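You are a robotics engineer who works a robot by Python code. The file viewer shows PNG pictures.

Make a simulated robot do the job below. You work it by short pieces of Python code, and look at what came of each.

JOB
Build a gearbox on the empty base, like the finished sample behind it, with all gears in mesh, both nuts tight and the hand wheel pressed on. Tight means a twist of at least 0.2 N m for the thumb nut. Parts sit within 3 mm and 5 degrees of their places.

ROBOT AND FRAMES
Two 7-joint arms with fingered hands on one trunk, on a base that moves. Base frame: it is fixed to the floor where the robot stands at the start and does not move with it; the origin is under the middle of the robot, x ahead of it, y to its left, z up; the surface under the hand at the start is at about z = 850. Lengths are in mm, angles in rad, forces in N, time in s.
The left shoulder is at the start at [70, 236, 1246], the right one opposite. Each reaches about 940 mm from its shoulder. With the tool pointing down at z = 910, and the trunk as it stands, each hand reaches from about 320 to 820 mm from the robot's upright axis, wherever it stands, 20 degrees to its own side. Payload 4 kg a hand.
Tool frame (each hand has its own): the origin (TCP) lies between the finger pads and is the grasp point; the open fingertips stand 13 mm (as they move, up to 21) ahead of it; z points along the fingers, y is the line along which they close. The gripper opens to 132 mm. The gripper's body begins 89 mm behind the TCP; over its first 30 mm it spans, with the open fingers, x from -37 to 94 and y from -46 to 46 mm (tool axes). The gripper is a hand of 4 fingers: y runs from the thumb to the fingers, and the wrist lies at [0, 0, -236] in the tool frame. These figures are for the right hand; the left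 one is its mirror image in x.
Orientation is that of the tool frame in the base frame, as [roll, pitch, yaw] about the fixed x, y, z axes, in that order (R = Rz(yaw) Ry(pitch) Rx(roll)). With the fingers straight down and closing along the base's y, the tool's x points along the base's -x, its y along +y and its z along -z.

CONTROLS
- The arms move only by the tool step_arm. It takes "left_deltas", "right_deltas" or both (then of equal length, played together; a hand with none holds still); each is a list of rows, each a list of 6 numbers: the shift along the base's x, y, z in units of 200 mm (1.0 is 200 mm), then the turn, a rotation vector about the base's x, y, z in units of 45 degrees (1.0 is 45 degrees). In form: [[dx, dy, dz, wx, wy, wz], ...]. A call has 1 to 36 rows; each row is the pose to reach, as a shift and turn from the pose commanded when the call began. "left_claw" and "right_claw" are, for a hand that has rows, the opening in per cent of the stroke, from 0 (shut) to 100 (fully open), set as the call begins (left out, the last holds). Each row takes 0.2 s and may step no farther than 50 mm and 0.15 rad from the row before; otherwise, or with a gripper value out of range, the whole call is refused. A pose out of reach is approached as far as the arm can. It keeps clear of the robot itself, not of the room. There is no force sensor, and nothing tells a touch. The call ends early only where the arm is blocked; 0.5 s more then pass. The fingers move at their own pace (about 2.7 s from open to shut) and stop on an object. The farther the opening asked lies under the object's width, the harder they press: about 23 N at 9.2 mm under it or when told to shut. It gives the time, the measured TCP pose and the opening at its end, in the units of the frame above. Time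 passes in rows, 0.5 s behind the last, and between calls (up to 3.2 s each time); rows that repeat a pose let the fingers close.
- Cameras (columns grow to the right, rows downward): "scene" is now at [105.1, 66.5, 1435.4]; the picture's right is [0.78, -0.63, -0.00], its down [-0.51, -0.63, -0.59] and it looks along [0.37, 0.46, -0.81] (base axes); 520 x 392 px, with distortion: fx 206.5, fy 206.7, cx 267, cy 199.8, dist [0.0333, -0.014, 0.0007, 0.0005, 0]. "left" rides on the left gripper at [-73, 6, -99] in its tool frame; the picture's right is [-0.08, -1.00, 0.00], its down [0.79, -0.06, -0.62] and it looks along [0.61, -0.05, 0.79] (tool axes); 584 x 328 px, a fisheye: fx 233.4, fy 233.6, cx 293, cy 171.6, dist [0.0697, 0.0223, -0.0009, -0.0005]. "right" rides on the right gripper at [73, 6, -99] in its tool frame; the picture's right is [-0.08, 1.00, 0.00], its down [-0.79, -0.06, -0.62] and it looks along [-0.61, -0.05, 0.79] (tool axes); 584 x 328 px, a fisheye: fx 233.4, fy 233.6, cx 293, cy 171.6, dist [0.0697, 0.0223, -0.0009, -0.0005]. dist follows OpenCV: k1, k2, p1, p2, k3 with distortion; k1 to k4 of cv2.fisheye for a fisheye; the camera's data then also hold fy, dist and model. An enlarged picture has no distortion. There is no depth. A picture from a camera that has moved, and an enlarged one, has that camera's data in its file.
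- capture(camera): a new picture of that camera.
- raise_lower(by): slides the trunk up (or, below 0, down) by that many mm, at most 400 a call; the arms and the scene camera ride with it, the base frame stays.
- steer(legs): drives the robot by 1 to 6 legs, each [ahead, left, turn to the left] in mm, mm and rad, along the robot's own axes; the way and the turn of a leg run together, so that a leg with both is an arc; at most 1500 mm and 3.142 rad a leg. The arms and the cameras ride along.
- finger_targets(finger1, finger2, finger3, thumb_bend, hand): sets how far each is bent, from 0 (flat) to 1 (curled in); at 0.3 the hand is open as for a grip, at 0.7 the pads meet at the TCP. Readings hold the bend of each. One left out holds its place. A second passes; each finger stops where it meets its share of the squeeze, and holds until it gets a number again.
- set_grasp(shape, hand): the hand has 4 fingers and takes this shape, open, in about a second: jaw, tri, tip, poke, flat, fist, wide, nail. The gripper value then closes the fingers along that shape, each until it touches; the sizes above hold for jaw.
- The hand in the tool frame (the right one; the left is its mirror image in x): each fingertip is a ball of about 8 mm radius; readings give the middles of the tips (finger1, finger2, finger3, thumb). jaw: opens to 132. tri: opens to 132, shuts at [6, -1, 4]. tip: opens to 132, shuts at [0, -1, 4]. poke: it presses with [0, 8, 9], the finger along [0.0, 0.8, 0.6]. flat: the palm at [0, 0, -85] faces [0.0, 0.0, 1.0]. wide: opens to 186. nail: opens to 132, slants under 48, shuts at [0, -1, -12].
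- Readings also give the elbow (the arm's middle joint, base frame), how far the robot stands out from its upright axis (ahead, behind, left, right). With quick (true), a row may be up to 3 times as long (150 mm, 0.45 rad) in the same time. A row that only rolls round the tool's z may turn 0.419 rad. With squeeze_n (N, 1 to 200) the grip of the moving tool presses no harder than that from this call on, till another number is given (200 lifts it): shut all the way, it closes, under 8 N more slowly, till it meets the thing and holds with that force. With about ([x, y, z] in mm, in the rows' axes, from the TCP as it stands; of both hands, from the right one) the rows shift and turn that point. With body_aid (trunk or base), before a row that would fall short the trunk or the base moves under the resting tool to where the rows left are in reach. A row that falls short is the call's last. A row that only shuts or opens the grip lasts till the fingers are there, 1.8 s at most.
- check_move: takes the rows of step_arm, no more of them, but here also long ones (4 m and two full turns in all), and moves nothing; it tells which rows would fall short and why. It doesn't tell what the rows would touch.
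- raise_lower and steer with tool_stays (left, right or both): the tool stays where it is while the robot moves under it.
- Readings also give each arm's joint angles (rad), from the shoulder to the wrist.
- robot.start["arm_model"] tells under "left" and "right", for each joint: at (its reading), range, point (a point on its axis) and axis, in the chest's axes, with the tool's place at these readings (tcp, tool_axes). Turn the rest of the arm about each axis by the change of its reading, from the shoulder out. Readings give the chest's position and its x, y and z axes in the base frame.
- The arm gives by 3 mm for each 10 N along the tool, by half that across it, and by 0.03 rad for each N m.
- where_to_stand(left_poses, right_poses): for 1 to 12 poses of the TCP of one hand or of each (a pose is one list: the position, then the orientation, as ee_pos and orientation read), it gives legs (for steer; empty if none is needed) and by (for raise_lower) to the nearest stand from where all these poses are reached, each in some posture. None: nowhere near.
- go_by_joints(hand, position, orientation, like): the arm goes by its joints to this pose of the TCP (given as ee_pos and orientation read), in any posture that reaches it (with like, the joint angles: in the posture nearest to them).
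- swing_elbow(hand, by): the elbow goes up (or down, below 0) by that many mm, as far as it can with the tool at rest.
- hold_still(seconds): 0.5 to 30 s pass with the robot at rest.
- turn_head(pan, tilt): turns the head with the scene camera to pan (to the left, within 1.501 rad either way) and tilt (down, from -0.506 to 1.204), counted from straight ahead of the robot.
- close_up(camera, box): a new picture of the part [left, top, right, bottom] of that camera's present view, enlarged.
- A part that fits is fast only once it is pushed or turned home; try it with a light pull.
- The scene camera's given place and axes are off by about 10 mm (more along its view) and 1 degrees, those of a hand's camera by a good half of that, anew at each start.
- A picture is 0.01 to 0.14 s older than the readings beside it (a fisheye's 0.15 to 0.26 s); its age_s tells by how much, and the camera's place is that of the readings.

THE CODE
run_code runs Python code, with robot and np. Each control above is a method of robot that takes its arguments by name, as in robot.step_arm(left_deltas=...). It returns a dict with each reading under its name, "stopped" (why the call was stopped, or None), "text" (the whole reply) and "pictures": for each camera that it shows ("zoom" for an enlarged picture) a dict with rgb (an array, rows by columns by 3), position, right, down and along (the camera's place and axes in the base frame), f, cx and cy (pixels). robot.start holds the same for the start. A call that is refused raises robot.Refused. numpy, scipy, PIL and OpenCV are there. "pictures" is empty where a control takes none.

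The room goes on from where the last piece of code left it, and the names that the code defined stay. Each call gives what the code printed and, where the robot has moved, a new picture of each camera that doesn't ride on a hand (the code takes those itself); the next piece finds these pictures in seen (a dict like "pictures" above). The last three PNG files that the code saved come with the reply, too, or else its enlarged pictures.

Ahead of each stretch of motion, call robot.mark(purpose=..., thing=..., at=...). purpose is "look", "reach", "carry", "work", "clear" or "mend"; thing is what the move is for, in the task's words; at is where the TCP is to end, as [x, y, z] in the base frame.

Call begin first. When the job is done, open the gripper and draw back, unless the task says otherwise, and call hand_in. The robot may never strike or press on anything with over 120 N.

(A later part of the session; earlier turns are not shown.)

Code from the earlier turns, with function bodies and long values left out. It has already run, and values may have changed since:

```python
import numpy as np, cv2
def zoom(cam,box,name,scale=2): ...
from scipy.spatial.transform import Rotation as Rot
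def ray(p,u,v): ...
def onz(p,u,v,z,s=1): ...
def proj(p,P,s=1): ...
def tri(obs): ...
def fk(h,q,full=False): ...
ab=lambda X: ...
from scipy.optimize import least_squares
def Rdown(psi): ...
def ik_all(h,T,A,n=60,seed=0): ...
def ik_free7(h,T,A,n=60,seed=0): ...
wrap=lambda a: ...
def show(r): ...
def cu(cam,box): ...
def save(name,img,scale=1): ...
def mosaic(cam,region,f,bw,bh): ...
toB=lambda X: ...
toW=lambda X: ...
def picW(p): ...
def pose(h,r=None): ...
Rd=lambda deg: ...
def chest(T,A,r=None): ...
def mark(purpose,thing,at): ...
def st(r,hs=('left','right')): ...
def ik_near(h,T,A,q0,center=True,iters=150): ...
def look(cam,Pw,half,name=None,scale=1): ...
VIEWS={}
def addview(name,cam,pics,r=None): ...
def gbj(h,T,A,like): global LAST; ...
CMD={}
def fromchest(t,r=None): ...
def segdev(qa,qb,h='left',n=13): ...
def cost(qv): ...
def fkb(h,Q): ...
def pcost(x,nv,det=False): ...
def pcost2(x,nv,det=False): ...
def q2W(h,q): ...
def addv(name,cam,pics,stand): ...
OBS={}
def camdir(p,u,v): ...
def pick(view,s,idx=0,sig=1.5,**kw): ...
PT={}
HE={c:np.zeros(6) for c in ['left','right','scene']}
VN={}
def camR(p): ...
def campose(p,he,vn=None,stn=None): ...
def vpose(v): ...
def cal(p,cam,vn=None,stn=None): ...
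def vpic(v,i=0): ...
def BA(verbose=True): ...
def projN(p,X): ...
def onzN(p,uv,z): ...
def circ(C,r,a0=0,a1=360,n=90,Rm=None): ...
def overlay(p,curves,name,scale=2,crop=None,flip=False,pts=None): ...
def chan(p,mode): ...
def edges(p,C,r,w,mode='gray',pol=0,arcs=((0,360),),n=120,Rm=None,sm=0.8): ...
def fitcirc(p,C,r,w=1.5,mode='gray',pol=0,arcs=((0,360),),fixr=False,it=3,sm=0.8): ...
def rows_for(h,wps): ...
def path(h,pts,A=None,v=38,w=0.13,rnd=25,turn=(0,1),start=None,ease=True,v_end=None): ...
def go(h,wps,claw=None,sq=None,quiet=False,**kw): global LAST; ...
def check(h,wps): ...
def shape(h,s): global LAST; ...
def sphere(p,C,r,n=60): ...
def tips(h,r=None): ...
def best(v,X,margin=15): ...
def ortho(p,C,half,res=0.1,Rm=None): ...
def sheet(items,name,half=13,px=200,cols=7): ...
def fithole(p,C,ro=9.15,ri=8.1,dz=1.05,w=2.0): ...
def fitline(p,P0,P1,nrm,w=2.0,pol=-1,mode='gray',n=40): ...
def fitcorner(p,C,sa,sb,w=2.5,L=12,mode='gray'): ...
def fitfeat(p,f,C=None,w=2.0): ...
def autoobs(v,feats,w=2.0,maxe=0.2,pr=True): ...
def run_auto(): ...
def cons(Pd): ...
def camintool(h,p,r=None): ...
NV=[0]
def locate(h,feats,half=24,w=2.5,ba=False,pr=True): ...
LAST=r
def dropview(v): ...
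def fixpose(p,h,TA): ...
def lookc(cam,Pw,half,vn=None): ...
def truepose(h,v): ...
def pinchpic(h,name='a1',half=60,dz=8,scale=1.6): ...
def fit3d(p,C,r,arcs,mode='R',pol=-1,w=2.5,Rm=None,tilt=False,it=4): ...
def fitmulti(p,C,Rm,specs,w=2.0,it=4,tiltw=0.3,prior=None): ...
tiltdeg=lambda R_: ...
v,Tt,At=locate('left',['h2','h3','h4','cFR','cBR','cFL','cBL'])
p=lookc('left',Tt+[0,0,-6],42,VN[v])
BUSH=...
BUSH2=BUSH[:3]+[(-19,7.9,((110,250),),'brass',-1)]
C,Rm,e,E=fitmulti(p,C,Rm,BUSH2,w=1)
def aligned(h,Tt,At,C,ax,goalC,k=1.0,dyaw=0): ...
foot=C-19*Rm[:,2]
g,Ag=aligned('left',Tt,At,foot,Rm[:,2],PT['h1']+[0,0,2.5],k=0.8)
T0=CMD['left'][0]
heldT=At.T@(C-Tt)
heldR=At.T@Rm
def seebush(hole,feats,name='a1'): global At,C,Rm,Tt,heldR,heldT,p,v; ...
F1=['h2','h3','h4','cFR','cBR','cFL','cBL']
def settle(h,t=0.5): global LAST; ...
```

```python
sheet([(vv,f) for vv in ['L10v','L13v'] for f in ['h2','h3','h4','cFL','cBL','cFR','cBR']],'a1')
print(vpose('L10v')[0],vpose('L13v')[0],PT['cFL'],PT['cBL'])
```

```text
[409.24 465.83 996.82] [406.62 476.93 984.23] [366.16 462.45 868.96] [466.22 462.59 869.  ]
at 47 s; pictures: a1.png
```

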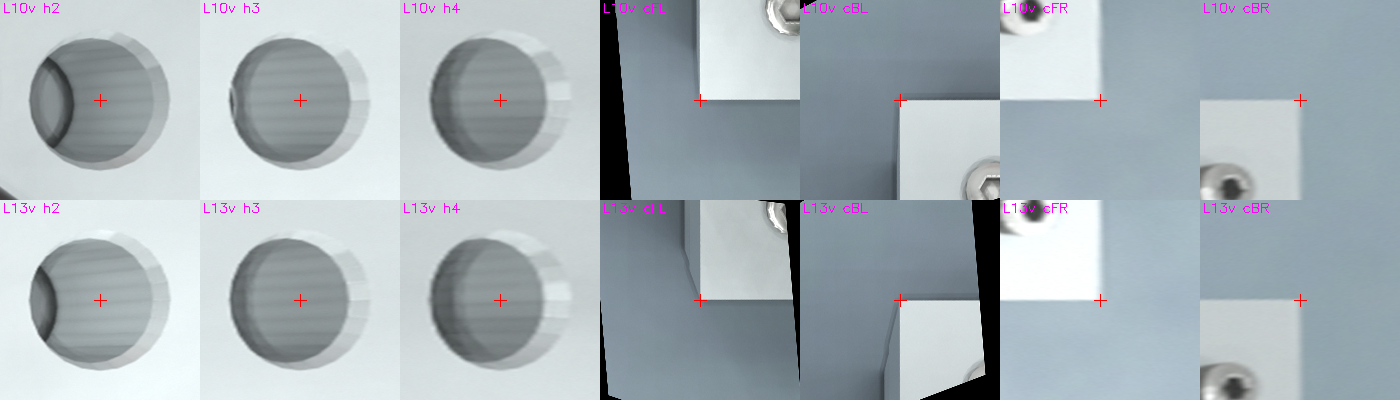

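```python
g=CMD['left'][0]+[0.25,-2.5,-0.7]; Ag=CMD['left'][1]; mark('carry','bushing',g)
r=go('left',[(g,Ag)]*2)
seebush('h1',F1)
```

```text
t=47.7 left T=[415.33 387.28 887.6 ] rxyz=[  1.41  -3.84 -90.07] gap=14.4 q=[1.59, 0.464, -2.046, 2.086, -1.08, -0.236, -0.012]
    meas-cmd [0.55 0.74 2.27] [ 0.04  0.12 -0.03]
L14v h2:-0.7,0.4/0.25! h3:-0.1,0.5/0.18 h4:-0.5,0.1/0.29! cFR:-0.6,-0.4/0.38! cBR:-0.2,-1.3/0.21! cFL:none cBL:0.2,-1.9/0.28!
L14v VN [ 0.08 -0.11  0.2 ] [-0.01 -0.    0.  ] true [415.42 387.15 887.81] [  1.41  -3.85 -90.07] true-cmd [0.63 0.61 2.48]
top [417.22 384.93 890.95] tilt [ 0.09 -1.08] [(-0.01, 0.03), (-0.0, 0.06), (0.1, 0.06), (-0.01, 0.06)] in tool [ 2.43 -1.88 -2.93]
foot-hole [ 0.81 -2.21  2.96] top-hole [ 0.84 -2.57 21.96]
at 48 s; pictures: scene, a1.png
```

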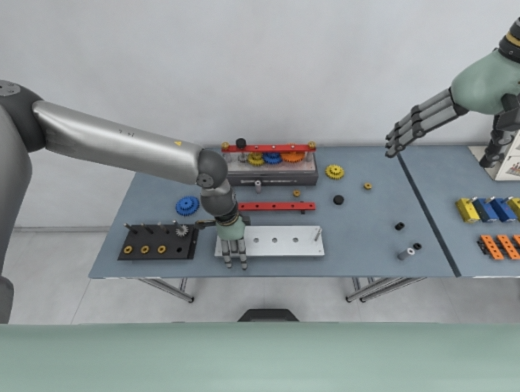

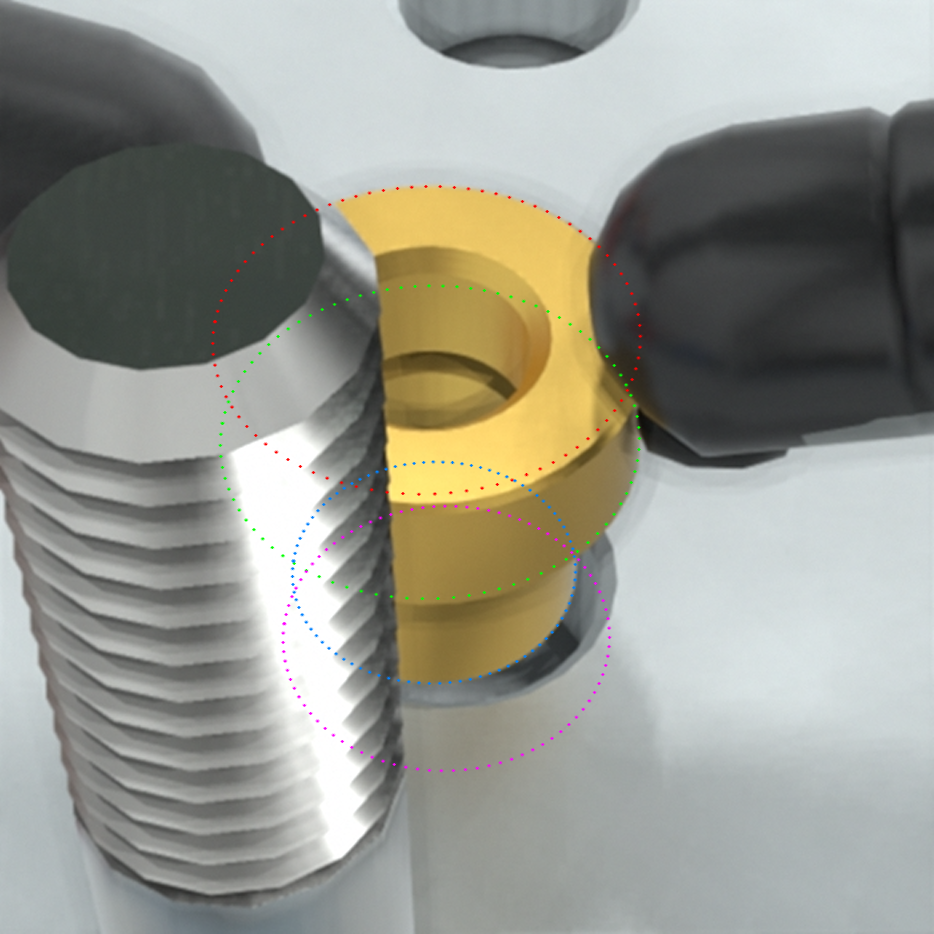

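```python
dropview('L14v')
_old=locate
def locate(h,feats,half=24,w=2.5,ba=False,pr=True,init=None):
    NV[0]+=1; v=h[0].upper()+str(NV[0]).zfill(2)+'v'
    addv(v,h,[lookc(h,PT[f],half+3 if np.linalg.norm(PT[f]-pose(h)[0])>110 else 38)['raw'] for f in feats],2); VIEWS[v]['r']={k:x for k,x in LAST.items() if k!='pictures'}; VIEWS[v]['cmd']=CMD.get(h)
    def solve():
        ks=[k for k in OBS if k[0]==v]; sg=np.array([2,2,2,.002,.002,.002])
        def f(x):
            c,R=campose(VIEWS[v]['pics'][0],HE[h],x); o=[x/sg]
            for k in ks: q=(PT[k[1]]-c)@R; o.append((q/np.linalg.norm(q)-OBS[k][0])/OBS[k][1])
            return np.concatenate(o)
        s=least_squares(f,VN[v],x_scale=sg); s=least_squares(f,s.x,x_scale=sg,loss='cauchy',f_scale=3); VN[v]=s.x; return len(ks)-s.cost/10
    def clear():
        for k in [k for k in OBS if k[0]==v]: del OBS[k]
    d0=CMD[h][0]-pose(h)[0] if h in CMD else np.zeros(3)
    starts=([np.array(init)] if init is not None else [])+[np.zeros(3),d0]+[np.array(s,float) for s in [(0,2.5,0),(0,-2.5,0),(2.5,0,0),(-2.5,0,0),(0,4.5,0),(0,-4.5,0)]]
    bestq=(-1e9,None)
    for s0 in starts:
        VN[v]=np.r_[s0,0,0,0]
        for ww in (w,1.5,1.2): clear(); autoobs(v,feats,ww,pr=False); sc=solve()
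        if sc>bestq[0]: bestq=(sc,VN[v].copy())
        if sc>len(feats)*0.7: break
    VN[v]=bestq[1]; clear(); autoobs(v,feats,1.2,pr=pr); solve()
    if ba: BA()
    Tt,At=truepose(h,v)
    if pr: print(v,'VN',VN[v][:3],np.degrees(VN[v][3:]),'true',Tt,Rot.from_matrix(At@Rd(0).T).as_euler('xyz',degrees=True),'true-cmd',Tt-CMD[h][0])
    return v,Tt,At
settle('left'); seebush('h1',F1)
p0=robot.capture(camera='left')['pictures']['left']; save('a0',p0['rgb'][::-1,::-1],2)
p=lookc('scene',Tt+[0,20,50],43); save('a2',p['rgb'],2)
```

```text
t=48.2 left T=[415.28 387.41 887.6 ] rxyz=[  1.41  -3.84 -90.07] gap=14.4 q=[1.59, 0.464, -2.046, 2.086, -1.08, -0.236, -0.012]
    meas-cmd [0.5  0.87 2.27]
L15v h2:-0.0,-0.0/0.05 h3:0.0,-0.1/0.03 h4:-0.0,-0.1/0.03 cFR:-0.0,0.0/0.08 cBR:0.0,0.0/0.06 cFL:0.1,-0.0/0.00 cBL:-0.0,0.0/0.01
L15v VN [ 0.05  2.22 -0.29] [-0.06  0.02  0.  ] true [415.3  389.52 887.4 ] [  1.39  -3.9  -90.07] true-cmd [0.52 2.98 2.07]
top [417.06 387.29 890.53] tilt [-0.07 -1.08] [(0.0, 0.04), (-0.01, 0.11), (0.08, 0.05), (-0.01, 0.03)] in tool [ 2.43 -1.84 -2.92]
foot-hole [0.7  0.15 2.54] top-hole [ 0.68 -0.21 21.54]
at 48 s; pictures: scene, a1.png, a0.png, a2.png
```

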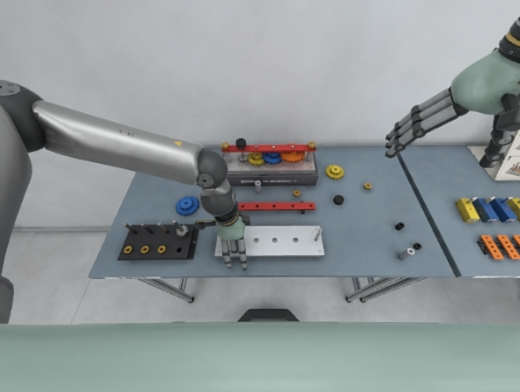

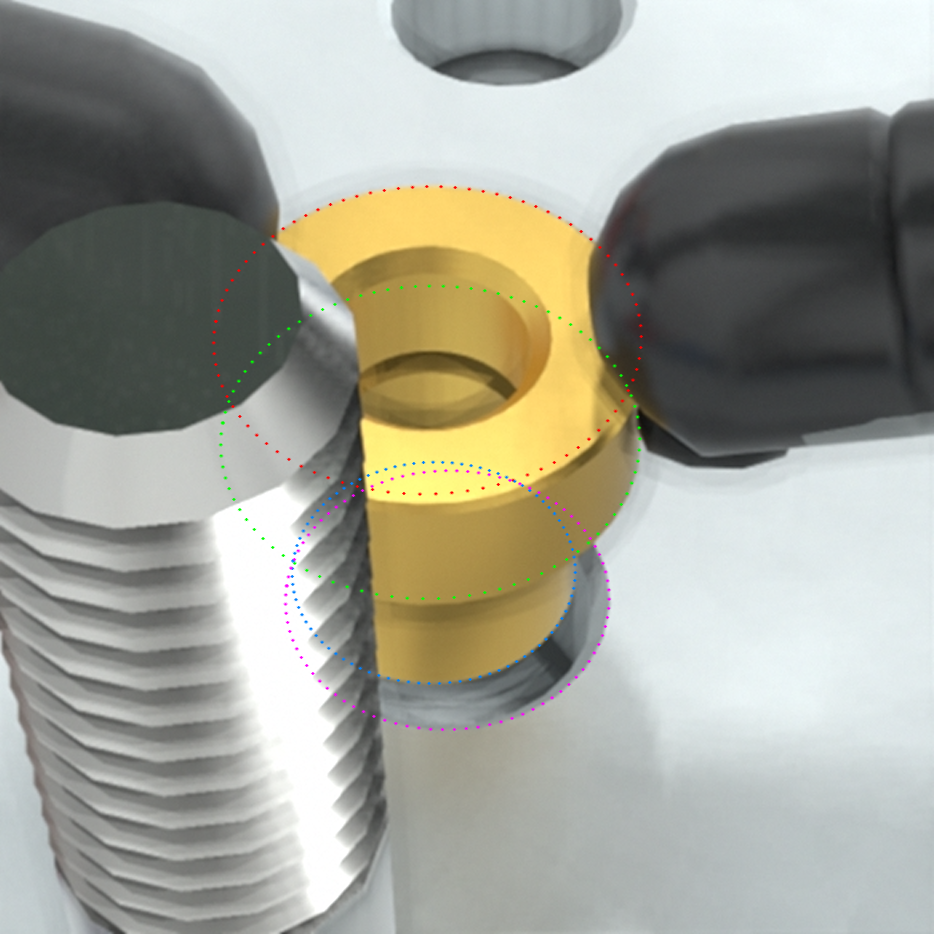

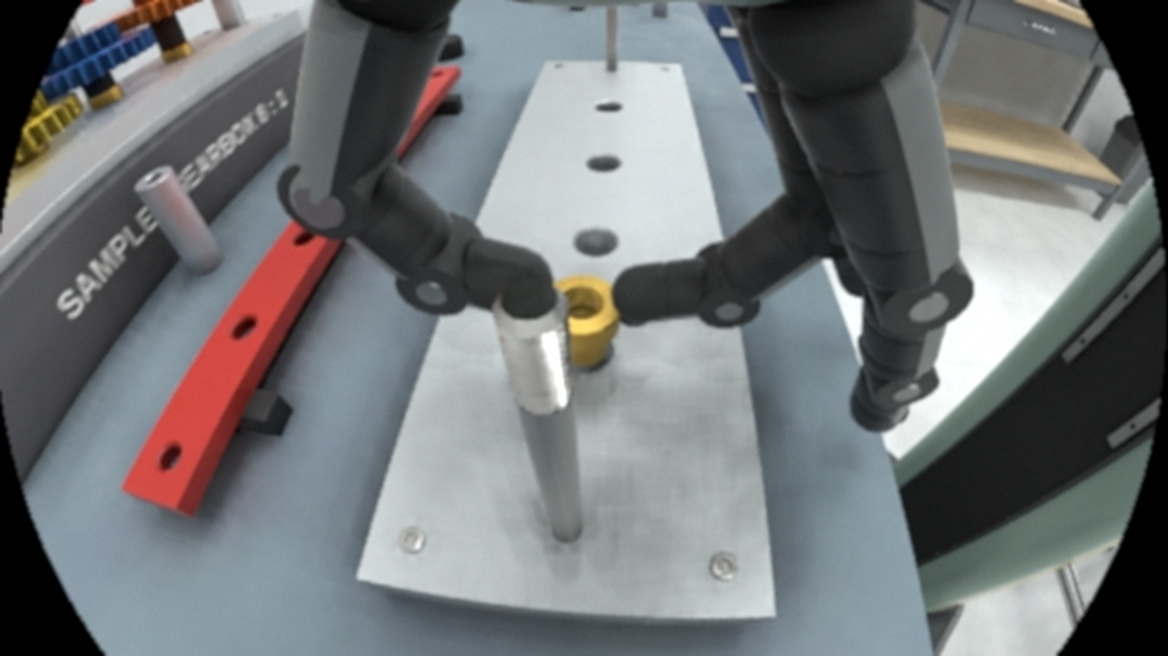

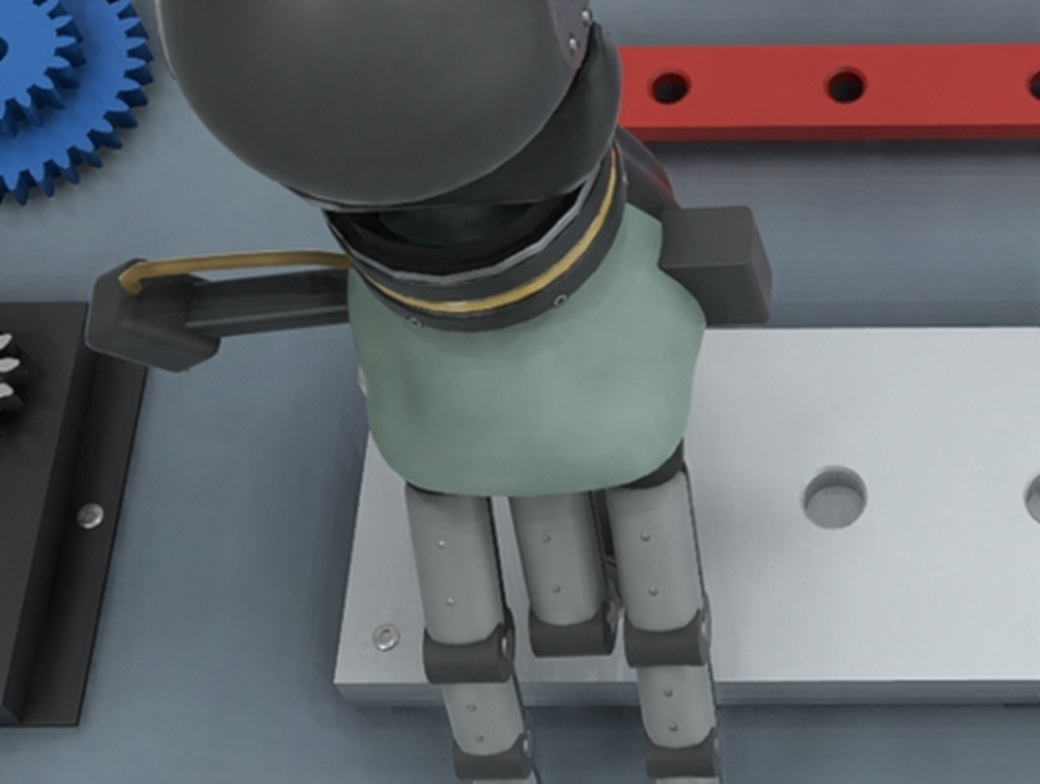

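```python
g0=CMD['left'][0]+[-0.5,0,0]; mark('work','bushing',g0-[0,0,14.5])
r=go('left',[(g0-[0,0,z],Ag) for z in (2,4.5,7,10,13,14.5,14.5)])
settle('left'); seebush('h1',F1)
```

```text
t=49.7 left T=[413.27 385.92 872.8 ] rxyz=[  1.47  -3.84 -90.07] gap=14.7 q=[1.557, 0.456, -2.059, 2.059, -1.061, -0.262, -0.035]
    meas-cmd [-1.01 -0.63  1.97] [ 0.04  0.06 -0.03]
t=50.2 left T=[413.27 385.92 872.8 ] rxyz=[  1.47  -3.84 -90.07] gap=14.8 q=[1.557, 0.456, -2.059, 2.059, -1.061, -0.262, -0.035]
    meas-cmd [-1.01 -0.63  1.97]
L16v h2:0.0,-0.1/0.03 h3:0.0,-0.1/0.03 h4:-0.0,-0.0/0.06 cFR:0.0,0.0/0.03 cBR:-0.0,0.0/0.19 cFL:0.0,0.0/0.00 cBL:-0.0,0.1/0.00
L16v VN [ 1.18  2.9  -0.23] [-0.09  0.02 -0.02] true [414.39 388.66 872.69] [  1.44  -3.93 -90.09] true-cmd [0.11 2.12 1.86]
top [416.13 386.85 876.74] tilt [ 0.65 -2.69] [(0.0, 0.05), (-0.01, 0.11), (0.02, 0.06)] in tool [ 2.08 -1.84 -3.87]
foot-hole [ -0.47   0.25 -11.23] top-hole [-0.25 -0.65  7.75]
at 50 s; pictures: scene, a1.png
```

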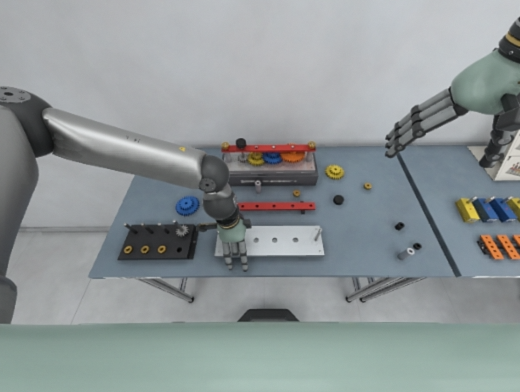

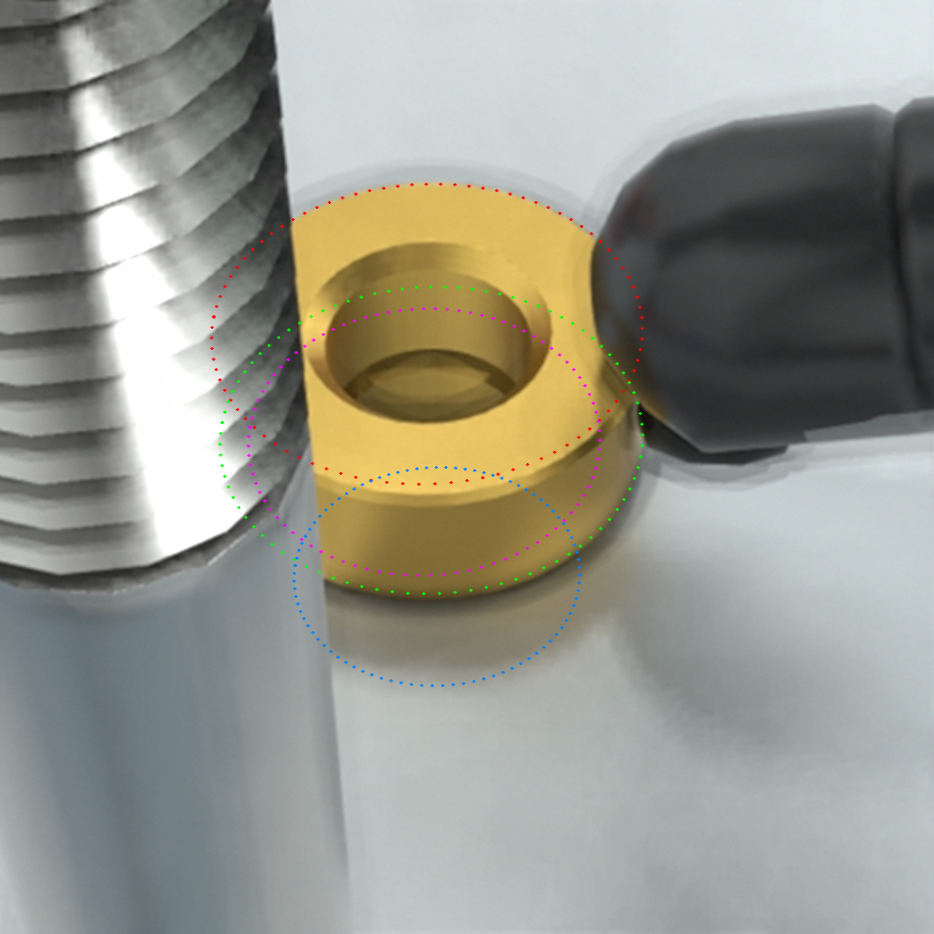

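```python
g0=CMD['left'][0]; mark('work','bushing',g0-[0,0,4])
r=go('left',[(g0-[0,0,2],Ag),(g0-[0,0,4],Ag),(g0-[0,0,4],Ag)],sq=15)
seebush('h1',F1); dropview(v)
```

```text
t=51.0 left T=[415.02 387.31 872.5 ] rxyz=[  1.47  -3.95 -90.07] gap=15.9 q=[1.567, 0.45, -2.075, 2.054, -1.044, -0.257, -0.037]
    meas-cmd [0.73 0.77 5.67] [-0.07  0.06 -0.03]
L17v h2:-0.0,-0.0/0.03 h3:0.0,-0.0/0.03 h4:-0.0,-0.0/0.06 cFR:0.0,-0.0/0.02 cBR:-0.0,0.0/0.11 cFL:0.0,0.0/0.00 cBL:-0.0,0.0/0.01
L17v VN [-0.26  1.33 -0.79] [-0.04 -0.01 -0.02] true [414.75 388.57 871.78] [  1.48  -4.   -90.09] true-cmd [0.47 2.03 4.94]
top [416.14 386.81 876.72] tilt [ 0.63 -2.67] [(0.01, 0.06), (-0.02, 0.1), (0.03, 0.07)] in tool [ 2.1  -1.51 -4.77]
foot-hole [ -0.46   0.19 -11.25] top-hole [-0.25 -0.69  7.73]
at 51 s; pictures: scene, a1.png
```

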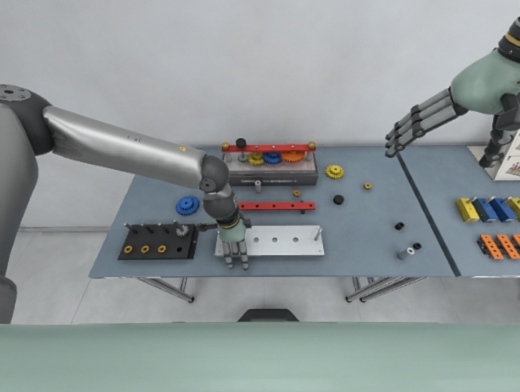

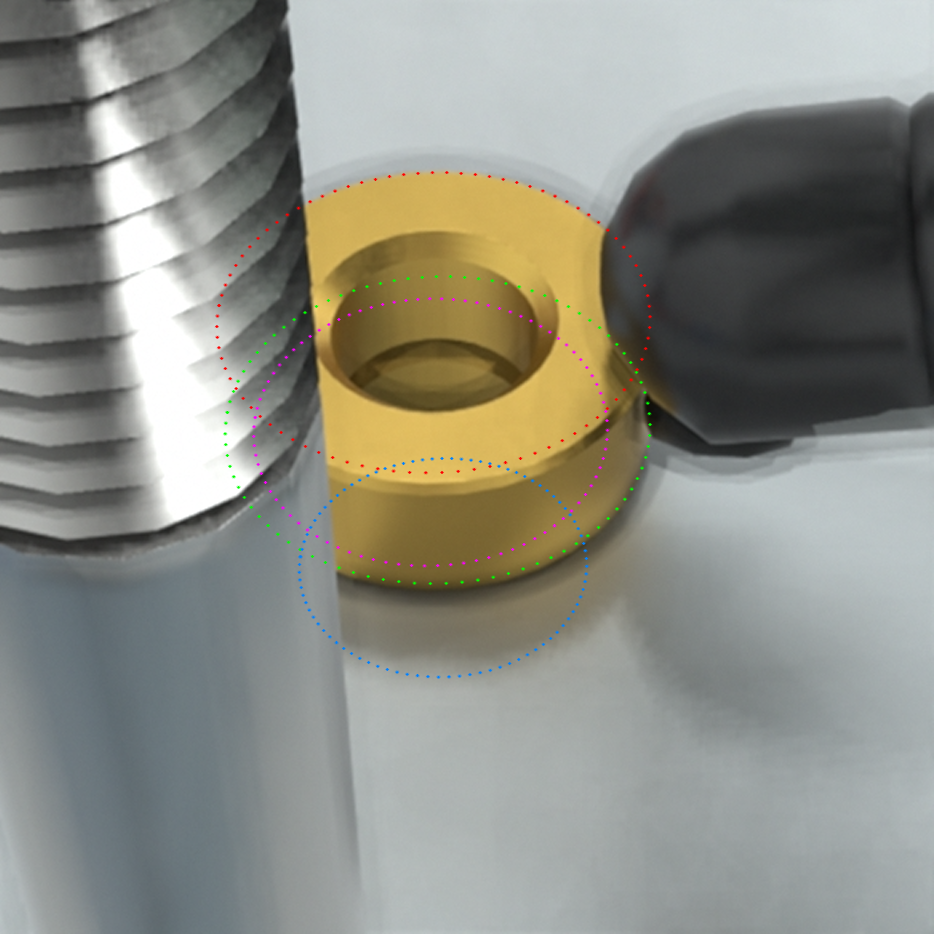

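```python
def toolpt(h,u,v,x0,s=2,flip=True):
    p0=cal(fixpose(picW(robot.capture(camera=h)['pictures'][h]),h,(np.zeros(3),np.eye(3))),h)
    uu,vv=((1167-u,655-v) if flip else (u,v)); o,d=ray(p0,(uu+.5)/s-.5,(vv+.5)/s-.5); return o+d*(x0-o[0])/d[0]
for nme,uv,x0 in [('thumb MCP cap',(315,207),-13),('thumb MCP outer',(279,185),-13),('thumb IP',(432,292),-11),('finger DIP',(730,312),-10),('idle PIP',(928,306),-34),('idle DIP',(908,392),-33)]: print(nme,toolpt('left',*uv,x0))
T0=CMD['left'][0]; mark('clear','bushing',T0+[0,0,30])
r=go('left',[(T0+[0,0,3],Ag),(T0+[0,0,4.5],Ag),(T0+[0,0,6],Ag)],claw=26); print(r['left_fingertips'],r['left_bend'])
A=Rd(-25); g=PT['b3']-A@np.array([0.3,-3,0]); g[2]=890; mark('reach','bushing',g)
w=path('left',[[T0[0],T0[1],975],[g[0],g[1]-10,975],g],A,v=40,rnd=35,turn=(0.2,0.7)); print(len(w))
r=go('left',w); print(r['left_fingertips'],r['left_bend'])
settle('left')
v,Tt,At=locate('left',['b2','b1','blue','b3','orange'])
p=pinchpic('left',half=80)
p=lookc('scene',PT['h1'],43); save('a2',p['rgb'],2)
```

```text
thumb MCP cap [-13.   -54.87 -47.15]
thumb MCP outer [-13.   -61.14 -53.08]
thumb IP [-11.   -36.14 -19.18]
finger DIP [-10.    34.8  -17.64]
idle PIP [-34.    56.9  -52.57]
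idle DIP [-33.    71.81 -23.27]
t=52.1 left T=[411.87 386.45 871.8 ] rxyz=[  1.47  -4.01 -90.13] gap=25.7 q=[1.571, 0.452, -2.073, 2.063, -1.049, -0.257, -0.028]
    meas-cmd [-2.41 -0.09 -1.03] [-0.13  0.06 -0.08]
[[-23.4, 88.2, -2.4], [0.6, 22.1, -10.4], [23.4, 91.6, -2.9], [0.2, -23.9, -12.7]] [0.15, 0.67, 0.12, 0.5]
16
t=56.6 left T=[385.9  626.02 890.2 ] rxyz=[ -0.15   0.11 -25.33] gap=33.4 q=[1.693, 1.175, -2.168, 2.206, -1.141, -0.239, 0.525]
    meas-cmd [1.62 0.36 0.2 ] [-0.09  0.17 -0.33]
[[-23.3, 102.8, -12.4], [0.1, 24.8, -11.5], [23.1, 102.0, -11.9], [0.3, -26.8, -13.0]] [0.0, 0.65, 0.01, 0.47]
t=57.1 left T=[385.81 626.06 890.1 ] rxyz=[ -0.15   0.11 -25.33] gap=33.4 q=[1.691, 1.175, -2.168, 2.206, -1.141, -0.239, 0.525]
    meas-cmd [1.53 0.4  0.1 ]
L18v b2:-0.0,-0.0/0.03 b1:-0.0,0.0/0.03 blue:-0.0,0.0/0.03 b3:0.0,-0.1/0.03 orange:0.6,0.4/0.21!
L18v VN [-1.16  0.12  0.27] [-0.09 -0.09  0.08] true [384.84 626.12 890.52] [ -0.2   -0.   -25.25] true-cmd [0.56 0.46 0.52]
at 57 s; pictures: scene, a1.png, a2.png
```

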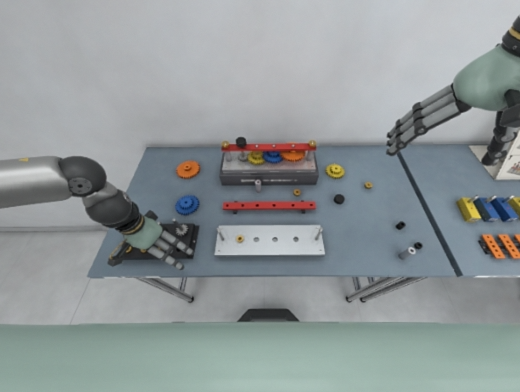

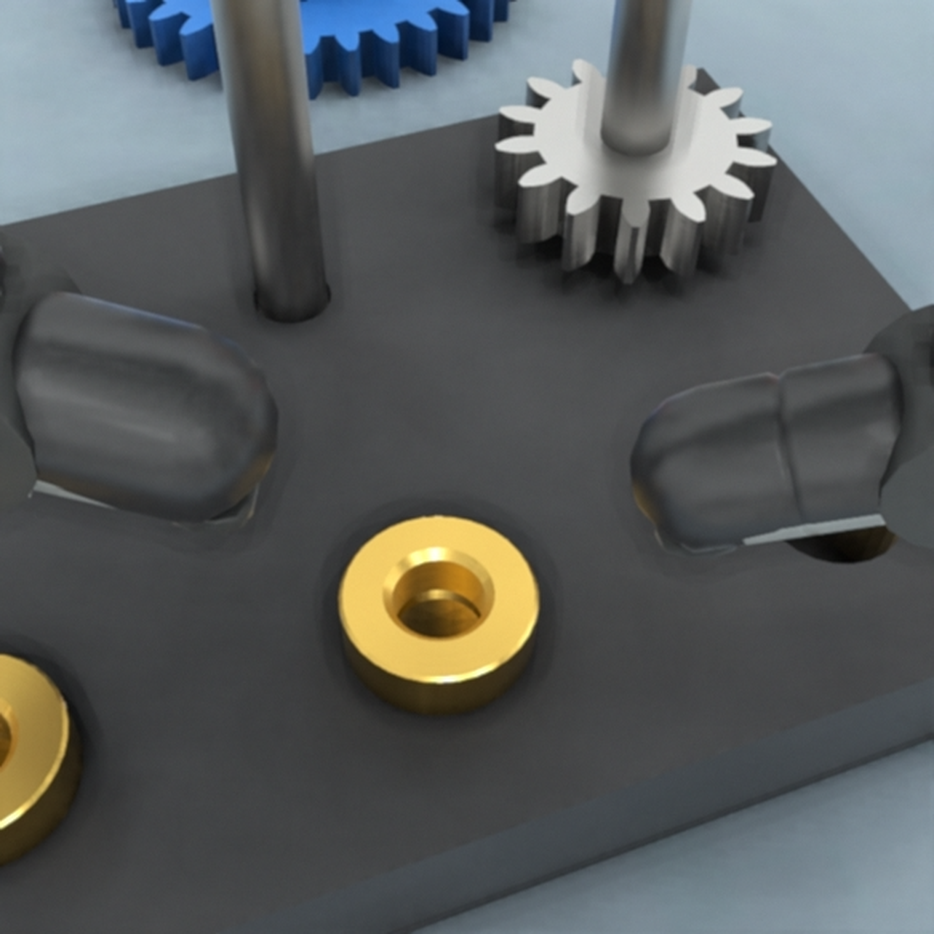

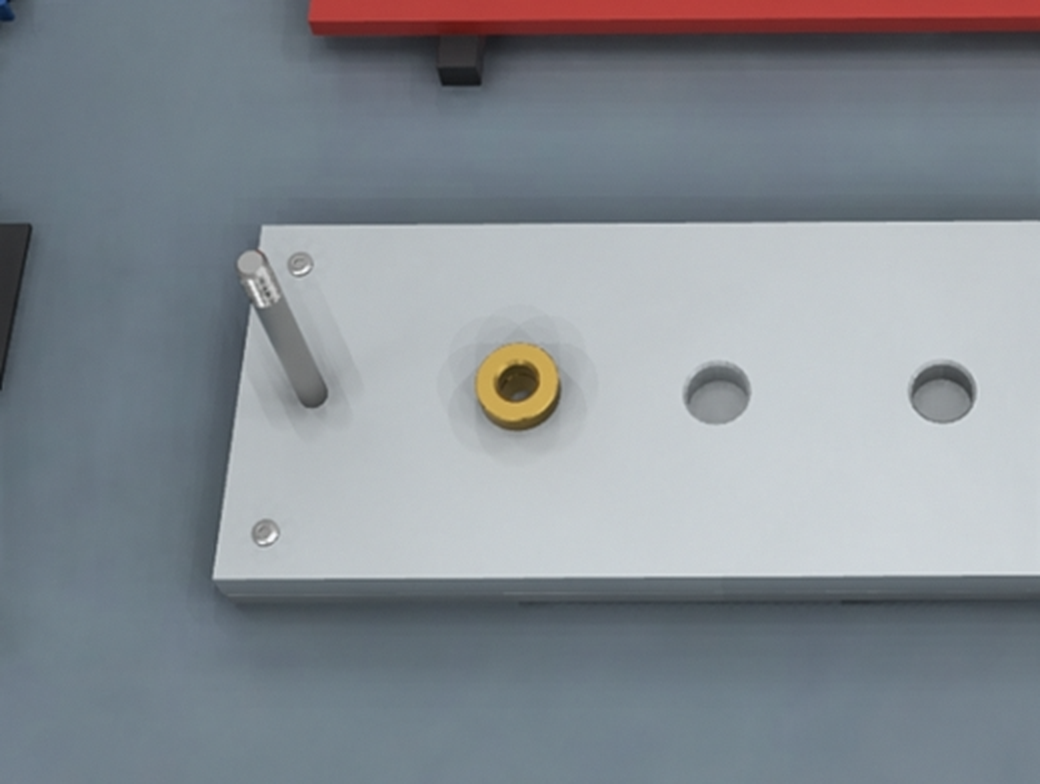

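```python
p=lookc('left',PT['b3'],36,VN[v]); Cb=PT['b3']; d=Cb-p['position']; a0=np.degrees(np.arctan2(d[1],d[0]))
for nme,dz,r_,arcs,mode,pol in [('far',0,10.75,(-42,42),'brass',-1),('near',-.4,11,(125,235),'R',-1),('botside',-7.7,11,(105,135),'brass',-1),('botside2',-7.7,11,(225,255),'brass',-1),('bot',-7.7,11,(150,210),'brass',-1),('bore',0,6.15,(130,230),'R',1),('borefar',0,6.15,(-50,50),'R',0)]:
    E,S=edges(p,Cb+[0,0,dz],r_,0.9,mode,pol,[(arcs[0]+a0,arcs[1]+a0)]); X=onzN(p,E,Cb[2]+dz); rr=np.linalg.norm(X[:,:2]-Cb[:2],axis=1); print(nme,np.median(rr).round(2),rr.std().round(2))
def pickbush(b,A,Tt):
    off=CMD['left'][0]-Tt; g=PT[b]-A@np.array([0.5,-2.2,0]); g[2]=PT[b][2]-8.5; g=g+off
    mark('reach','bushing',g); go('left',path('left',[g],A,v=10))
    r=go('left',[(g,A)]*3+[(g+[0,0,1.0],A)]*2,claw=0,sq=5); print(r['left_fingertips'],r['left_bend'])
    mark('carry','bushing',g+[0,0,30])
    r=go('left',[(g+[0,0,z],A) for z in (4,8,13,19,25,30)]); print(r['left_fingertips'],r['left_bend'])
pickbush('b3',A,Tt)
p=pinchpic('left',half=50,dz=0)
```

```text
far 11.03 0.03
near 10.72 0.04
botside 10.84 0.06
botside2 10.77 0.06
bot 10.61 0.02
bore 5.43 0.15
borefar 6.51 0.26
t=58.3 left T=[385.12 626.49 868.7 ] rxyz=[ -0.15   0.11 -25.33] gap=33.4 q=[1.635, 1.155, -2.178, 2.168, -1.087, -0.272, 0.496]
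    meas-cmd [1.25 0.47 1.13] [-0.09  0.17 -0.33]
t=60.4 left T=[384.68 626.47 869.4 ] rxyz=[ -0.15   0.11 -25.33] gap=16.1 q=[1.635, 1.159, -2.178, 2.171, -1.089, -0.274, 0.496]
    meas-cmd [0.8  0.46 0.83] [-0.09  0.17 -0.33]
[[-23.3, 91.4, -2.5], [0.6, 13.9, -11.4], [22.7, 86.5, -0.9], [0.0, -20.3, -12.7]] [0.12, 0.72, 0.18, 0.53]
t=62.1 left T=[383.18 625.84 898.  ] rxyz=[ -0.26  -0.   -25.33] gap=15.0 q=[1.695, 1.19, -2.142, 2.225, -1.171, -0.23, 0.534]
    meas-cmd [-0.7  -0.17  0.43] [-0.24  0.11 -0.33]
[[-23.3, 91.4, -2.5], [0.7, 13.1, -10.9], [22.9, 82.2, 0.5], [-0.8, -18.8, -13.1]] [0.12, 0.72, 0.22, 0.53]
at 62 s; pictures: scene, a1.png
```

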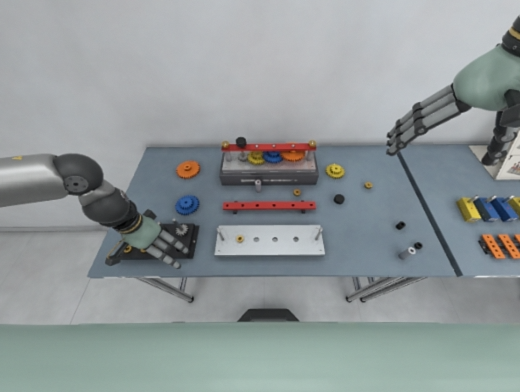

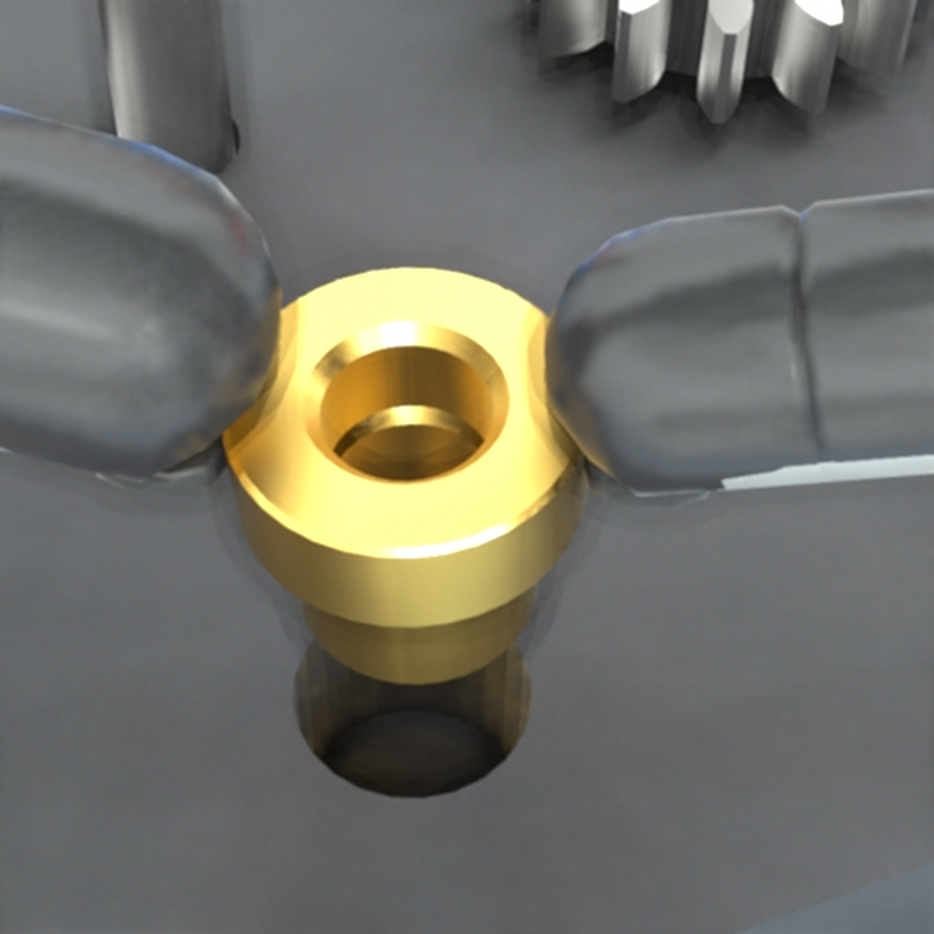

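```python
BUSH=[(0,11.03,((-42,42),),'brass',-1),(-0.4,10.72,((125,235),),'R',-1),(-7.7,10.8,((105,135),(225,255)),'brass',-1)]
BUSH2=BUSH+[(-19,7.75,((110,250),),'brass',-1)]
def seebush(hole,feats,name='a1',tiltw=2):
    global Tt,At,C,Rm,v,p,heldT,heldR
    v,Tt,At=locate('left',feats)
    p=lookc('left',Tt+[0,0,-4],42,VN[v])
    C0=Tt+At@heldT
    C,Rm,e,E=fitmulti(p,C0,np.eye(3),BUSH,w=2,tiltw=tiltw,prior=(C0[2],0.15)); print('top',C,'tilt',tiltdeg(Rm),e,'in tool',At.T@(C-Tt))
    if C[2]-19>PT[hole][2]:
        d=C-p['position']; a0=np.degrees(np.arctan2(d[1],d[0]))
        Cf,rf,ef,_=fitcirc(p,C-19*Rm[:,2],7.8,1.5,'brass',-1,arcs=((a0+105,a0+255),),fixr=True); print('foot by its edge - hole',Cf-PT[hole],round(ef,2))
    print('foot-hole',C-19*Rm[:,2]-PT[hole],'top-hole',C-PT[hole])
    overlay(p,[circ(C,11,Rm=Rm),circ(C-7.7*Rm[:,2],10.8,Rm=Rm),circ(C-19*Rm[:,2],7.8,Rm=Rm),circ(PT[hole],9.15)],name,1.6,flip=True)
def carrybush(hole,feats):
    global heldT
    A=Rd(-90); heldT=np.array([1.5,-2.0,-3.3]); g=PT[hole]+[0,0,19+6]-A@heldT-[0.1,0.3,1.3]; mark('carry','bushing',g)
    T0=CMD['left'][0]
    w=path('left',[[T0[0],T0[1]-10,977],[g[0],g[1]+15,977],g],A,v=34,rnd=35,turn=(0.25,0.8)); print(len(w))
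    go('left',w+w[-1:],quiet=True); seebush(hole,feats)
carrybush('h2',['h3','h4','cFR','cBR','cFL','cBL'])
```

```text
17
L19v h3:0.0,-0.0/0.03 h4:0.0,-0.0/0.03 cFR:-0.0,0.0/0.06 cBR:-0.0,-0.0/0.08 cFL:none cBL:none
L19v VN [0.16 1.24 0.77] [-0.08 -0.01  0.14] true [413.24 336.59 890.67] [ -0.14  -0.13 -89.82] true-cmd [-1.08  0.35  1.27]
top [415.04 335.52 894.24] tilt [-6.44 -2.61] [(0.0, 0.07), (-0.01, 0.1), (0.02, 0.03)] in tool [ 1.09 -1.79 -3.56]
foot by its edge - hole [0.43 0.61 6.37] 0.05
foot-hole [0.76 1.34 6.37] top-hole [-1.38  0.47 25.23]
at 67 s; pictures: scene, a1.png
```

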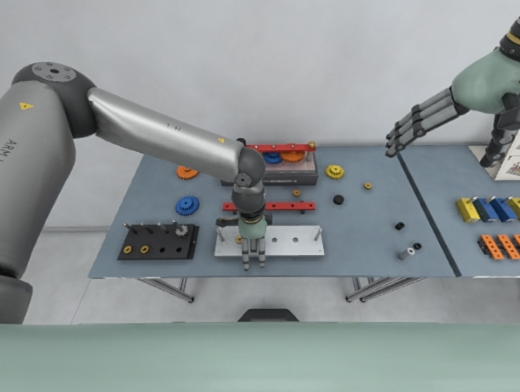

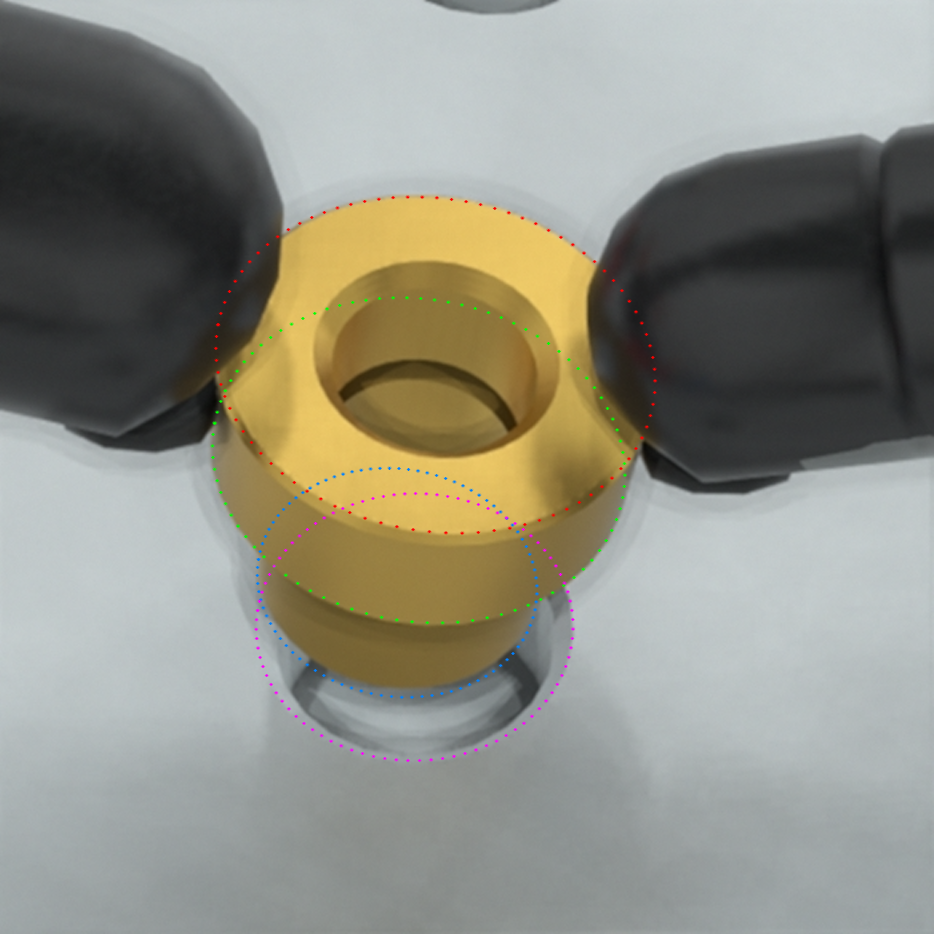

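```python
heldT=At.T@(C-Tt)
ax=np.array([np.sin(np.radians(-5.6)),np.sin(np.radians(-1.0)),0]); ax[2]=np.sqrt(1-ax@ax)
foot=PT['h2']+[0.45,0.8,6.37]
g,Ag=aligned('left',Tt,At,foot,ax,PT['h2']+[0,0,2.0],k=0.9); mark('carry','bushing',g)
go('left',[(g+[0,0,2],Ag),(g,Ag),(g,Ag)])
F2=['h3','h4','cFR','cBR']
seebush('h2',F2)
```

```text
t=67.5 left T=[414.97 335.05 885.7 ] rxyz=[ -5.02  -0.8  -90.02] gap=12.2 q=[1.599, 0.255, -2.028, 1.901, -1.115, -0.031, 0.042]
    meas-cmd [-0.25 -0.64  0.42] [ 0.1  -0.02 -0.06]
L20v h3:-0.1,0.0/0.03 h4:-0.0,-0.1/0.03 cFR:0.0,0.0/0.11 cBR:0.0,-0.0/0.04
L20v VN [ 1.7   3.23 -0.07] [-0.03  0.08 -0.1 ] true [416.39 338.24 885.67] [ -5.1   -0.83 -90.11] true-cmd [1.17 2.55 0.39]
top [418.74 337.08 888.35] tilt [-0.51  0.64] [(-0.0, 0.03), (0.0, 0.16), (0.02, 0.05)] in tool [ 1.19 -2.1  -2.86]
foot by its edge - hole [2.44 1.79 0.35] 0.03
foot-hole [2.49 1.83 0.35] top-hole [ 2.32  2.04 19.35]
at 68 s; pictures: scene, a1.png
```

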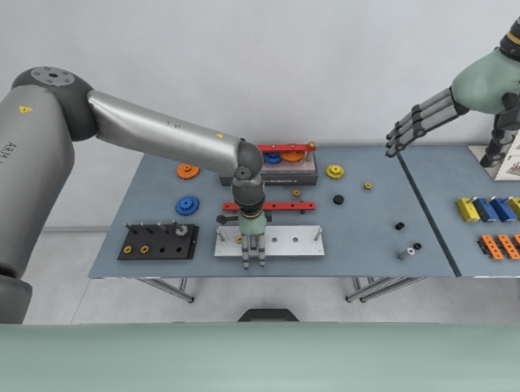

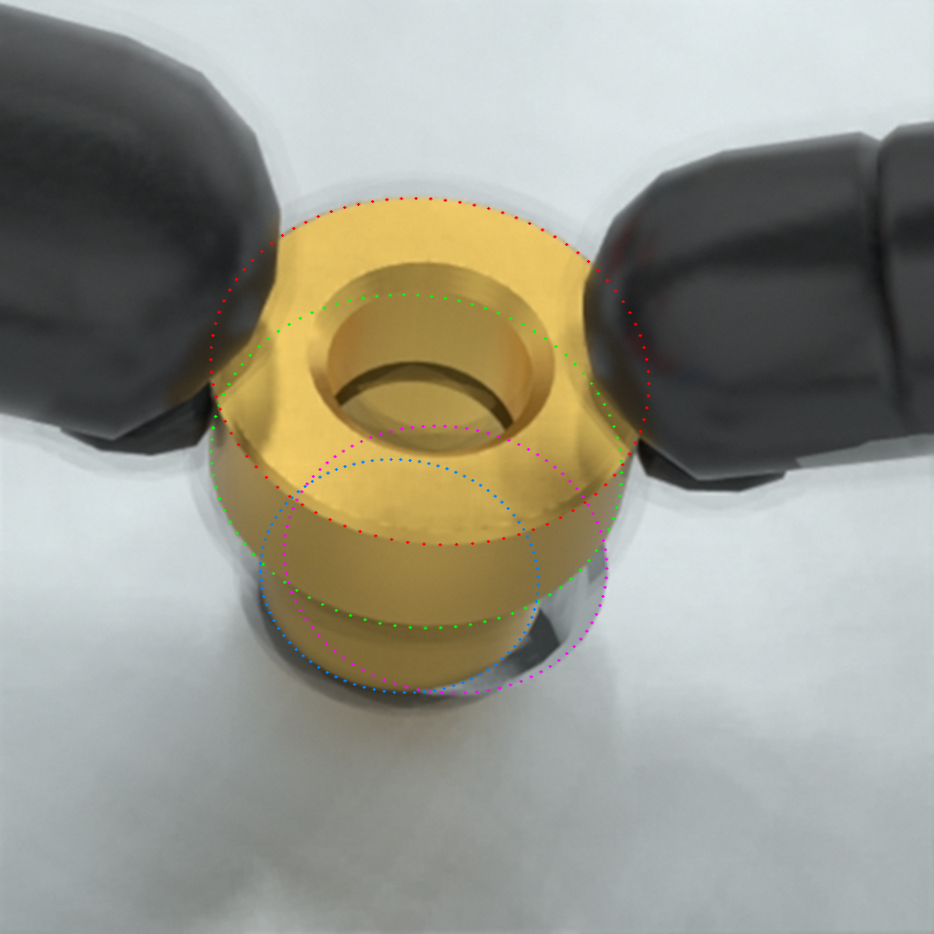

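```python
dropview(v); settle('left'); seebush('h2',F2)
```

```text
t=68.0 left T=[415.23 335.37 885.7 ] rxyz=[ -5.02  -0.8  -90.02] gap=12.2 q=[1.599, 0.255, -2.028, 1.901, -1.115, -0.031, 0.042]
    meas-cmd [ 0.01 -0.31  0.42]
L21v h3:-0.0,0.0/0.03 h4:0.0,-0.1/0.03 cFR:0.0,0.0/0.11 cBR:0.0,-0.0/0.04
L21v VN [1.22 2.24 0.78] [-0.07  0.05 -0.  ] true [416.37 337.49 886.57] [ -5.06  -0.87 -90.02] true-cmd [1.14 1.81 1.3 ]
top [419.18 336.36 889.12] tilt [1.84 1.05] [(-0.0, 0.03), (0.0, 0.16), (0.02, 0.04)] in tool [ 1.17 -2.57 -2.77]
foot by its edge - hole [2.23 0.94 1.13] 0.04
foot-hole [2.15 0.96 1.13] top-hole [ 2.76  1.31 20.12]
at 68 s; pictures: scene, a1.png
```

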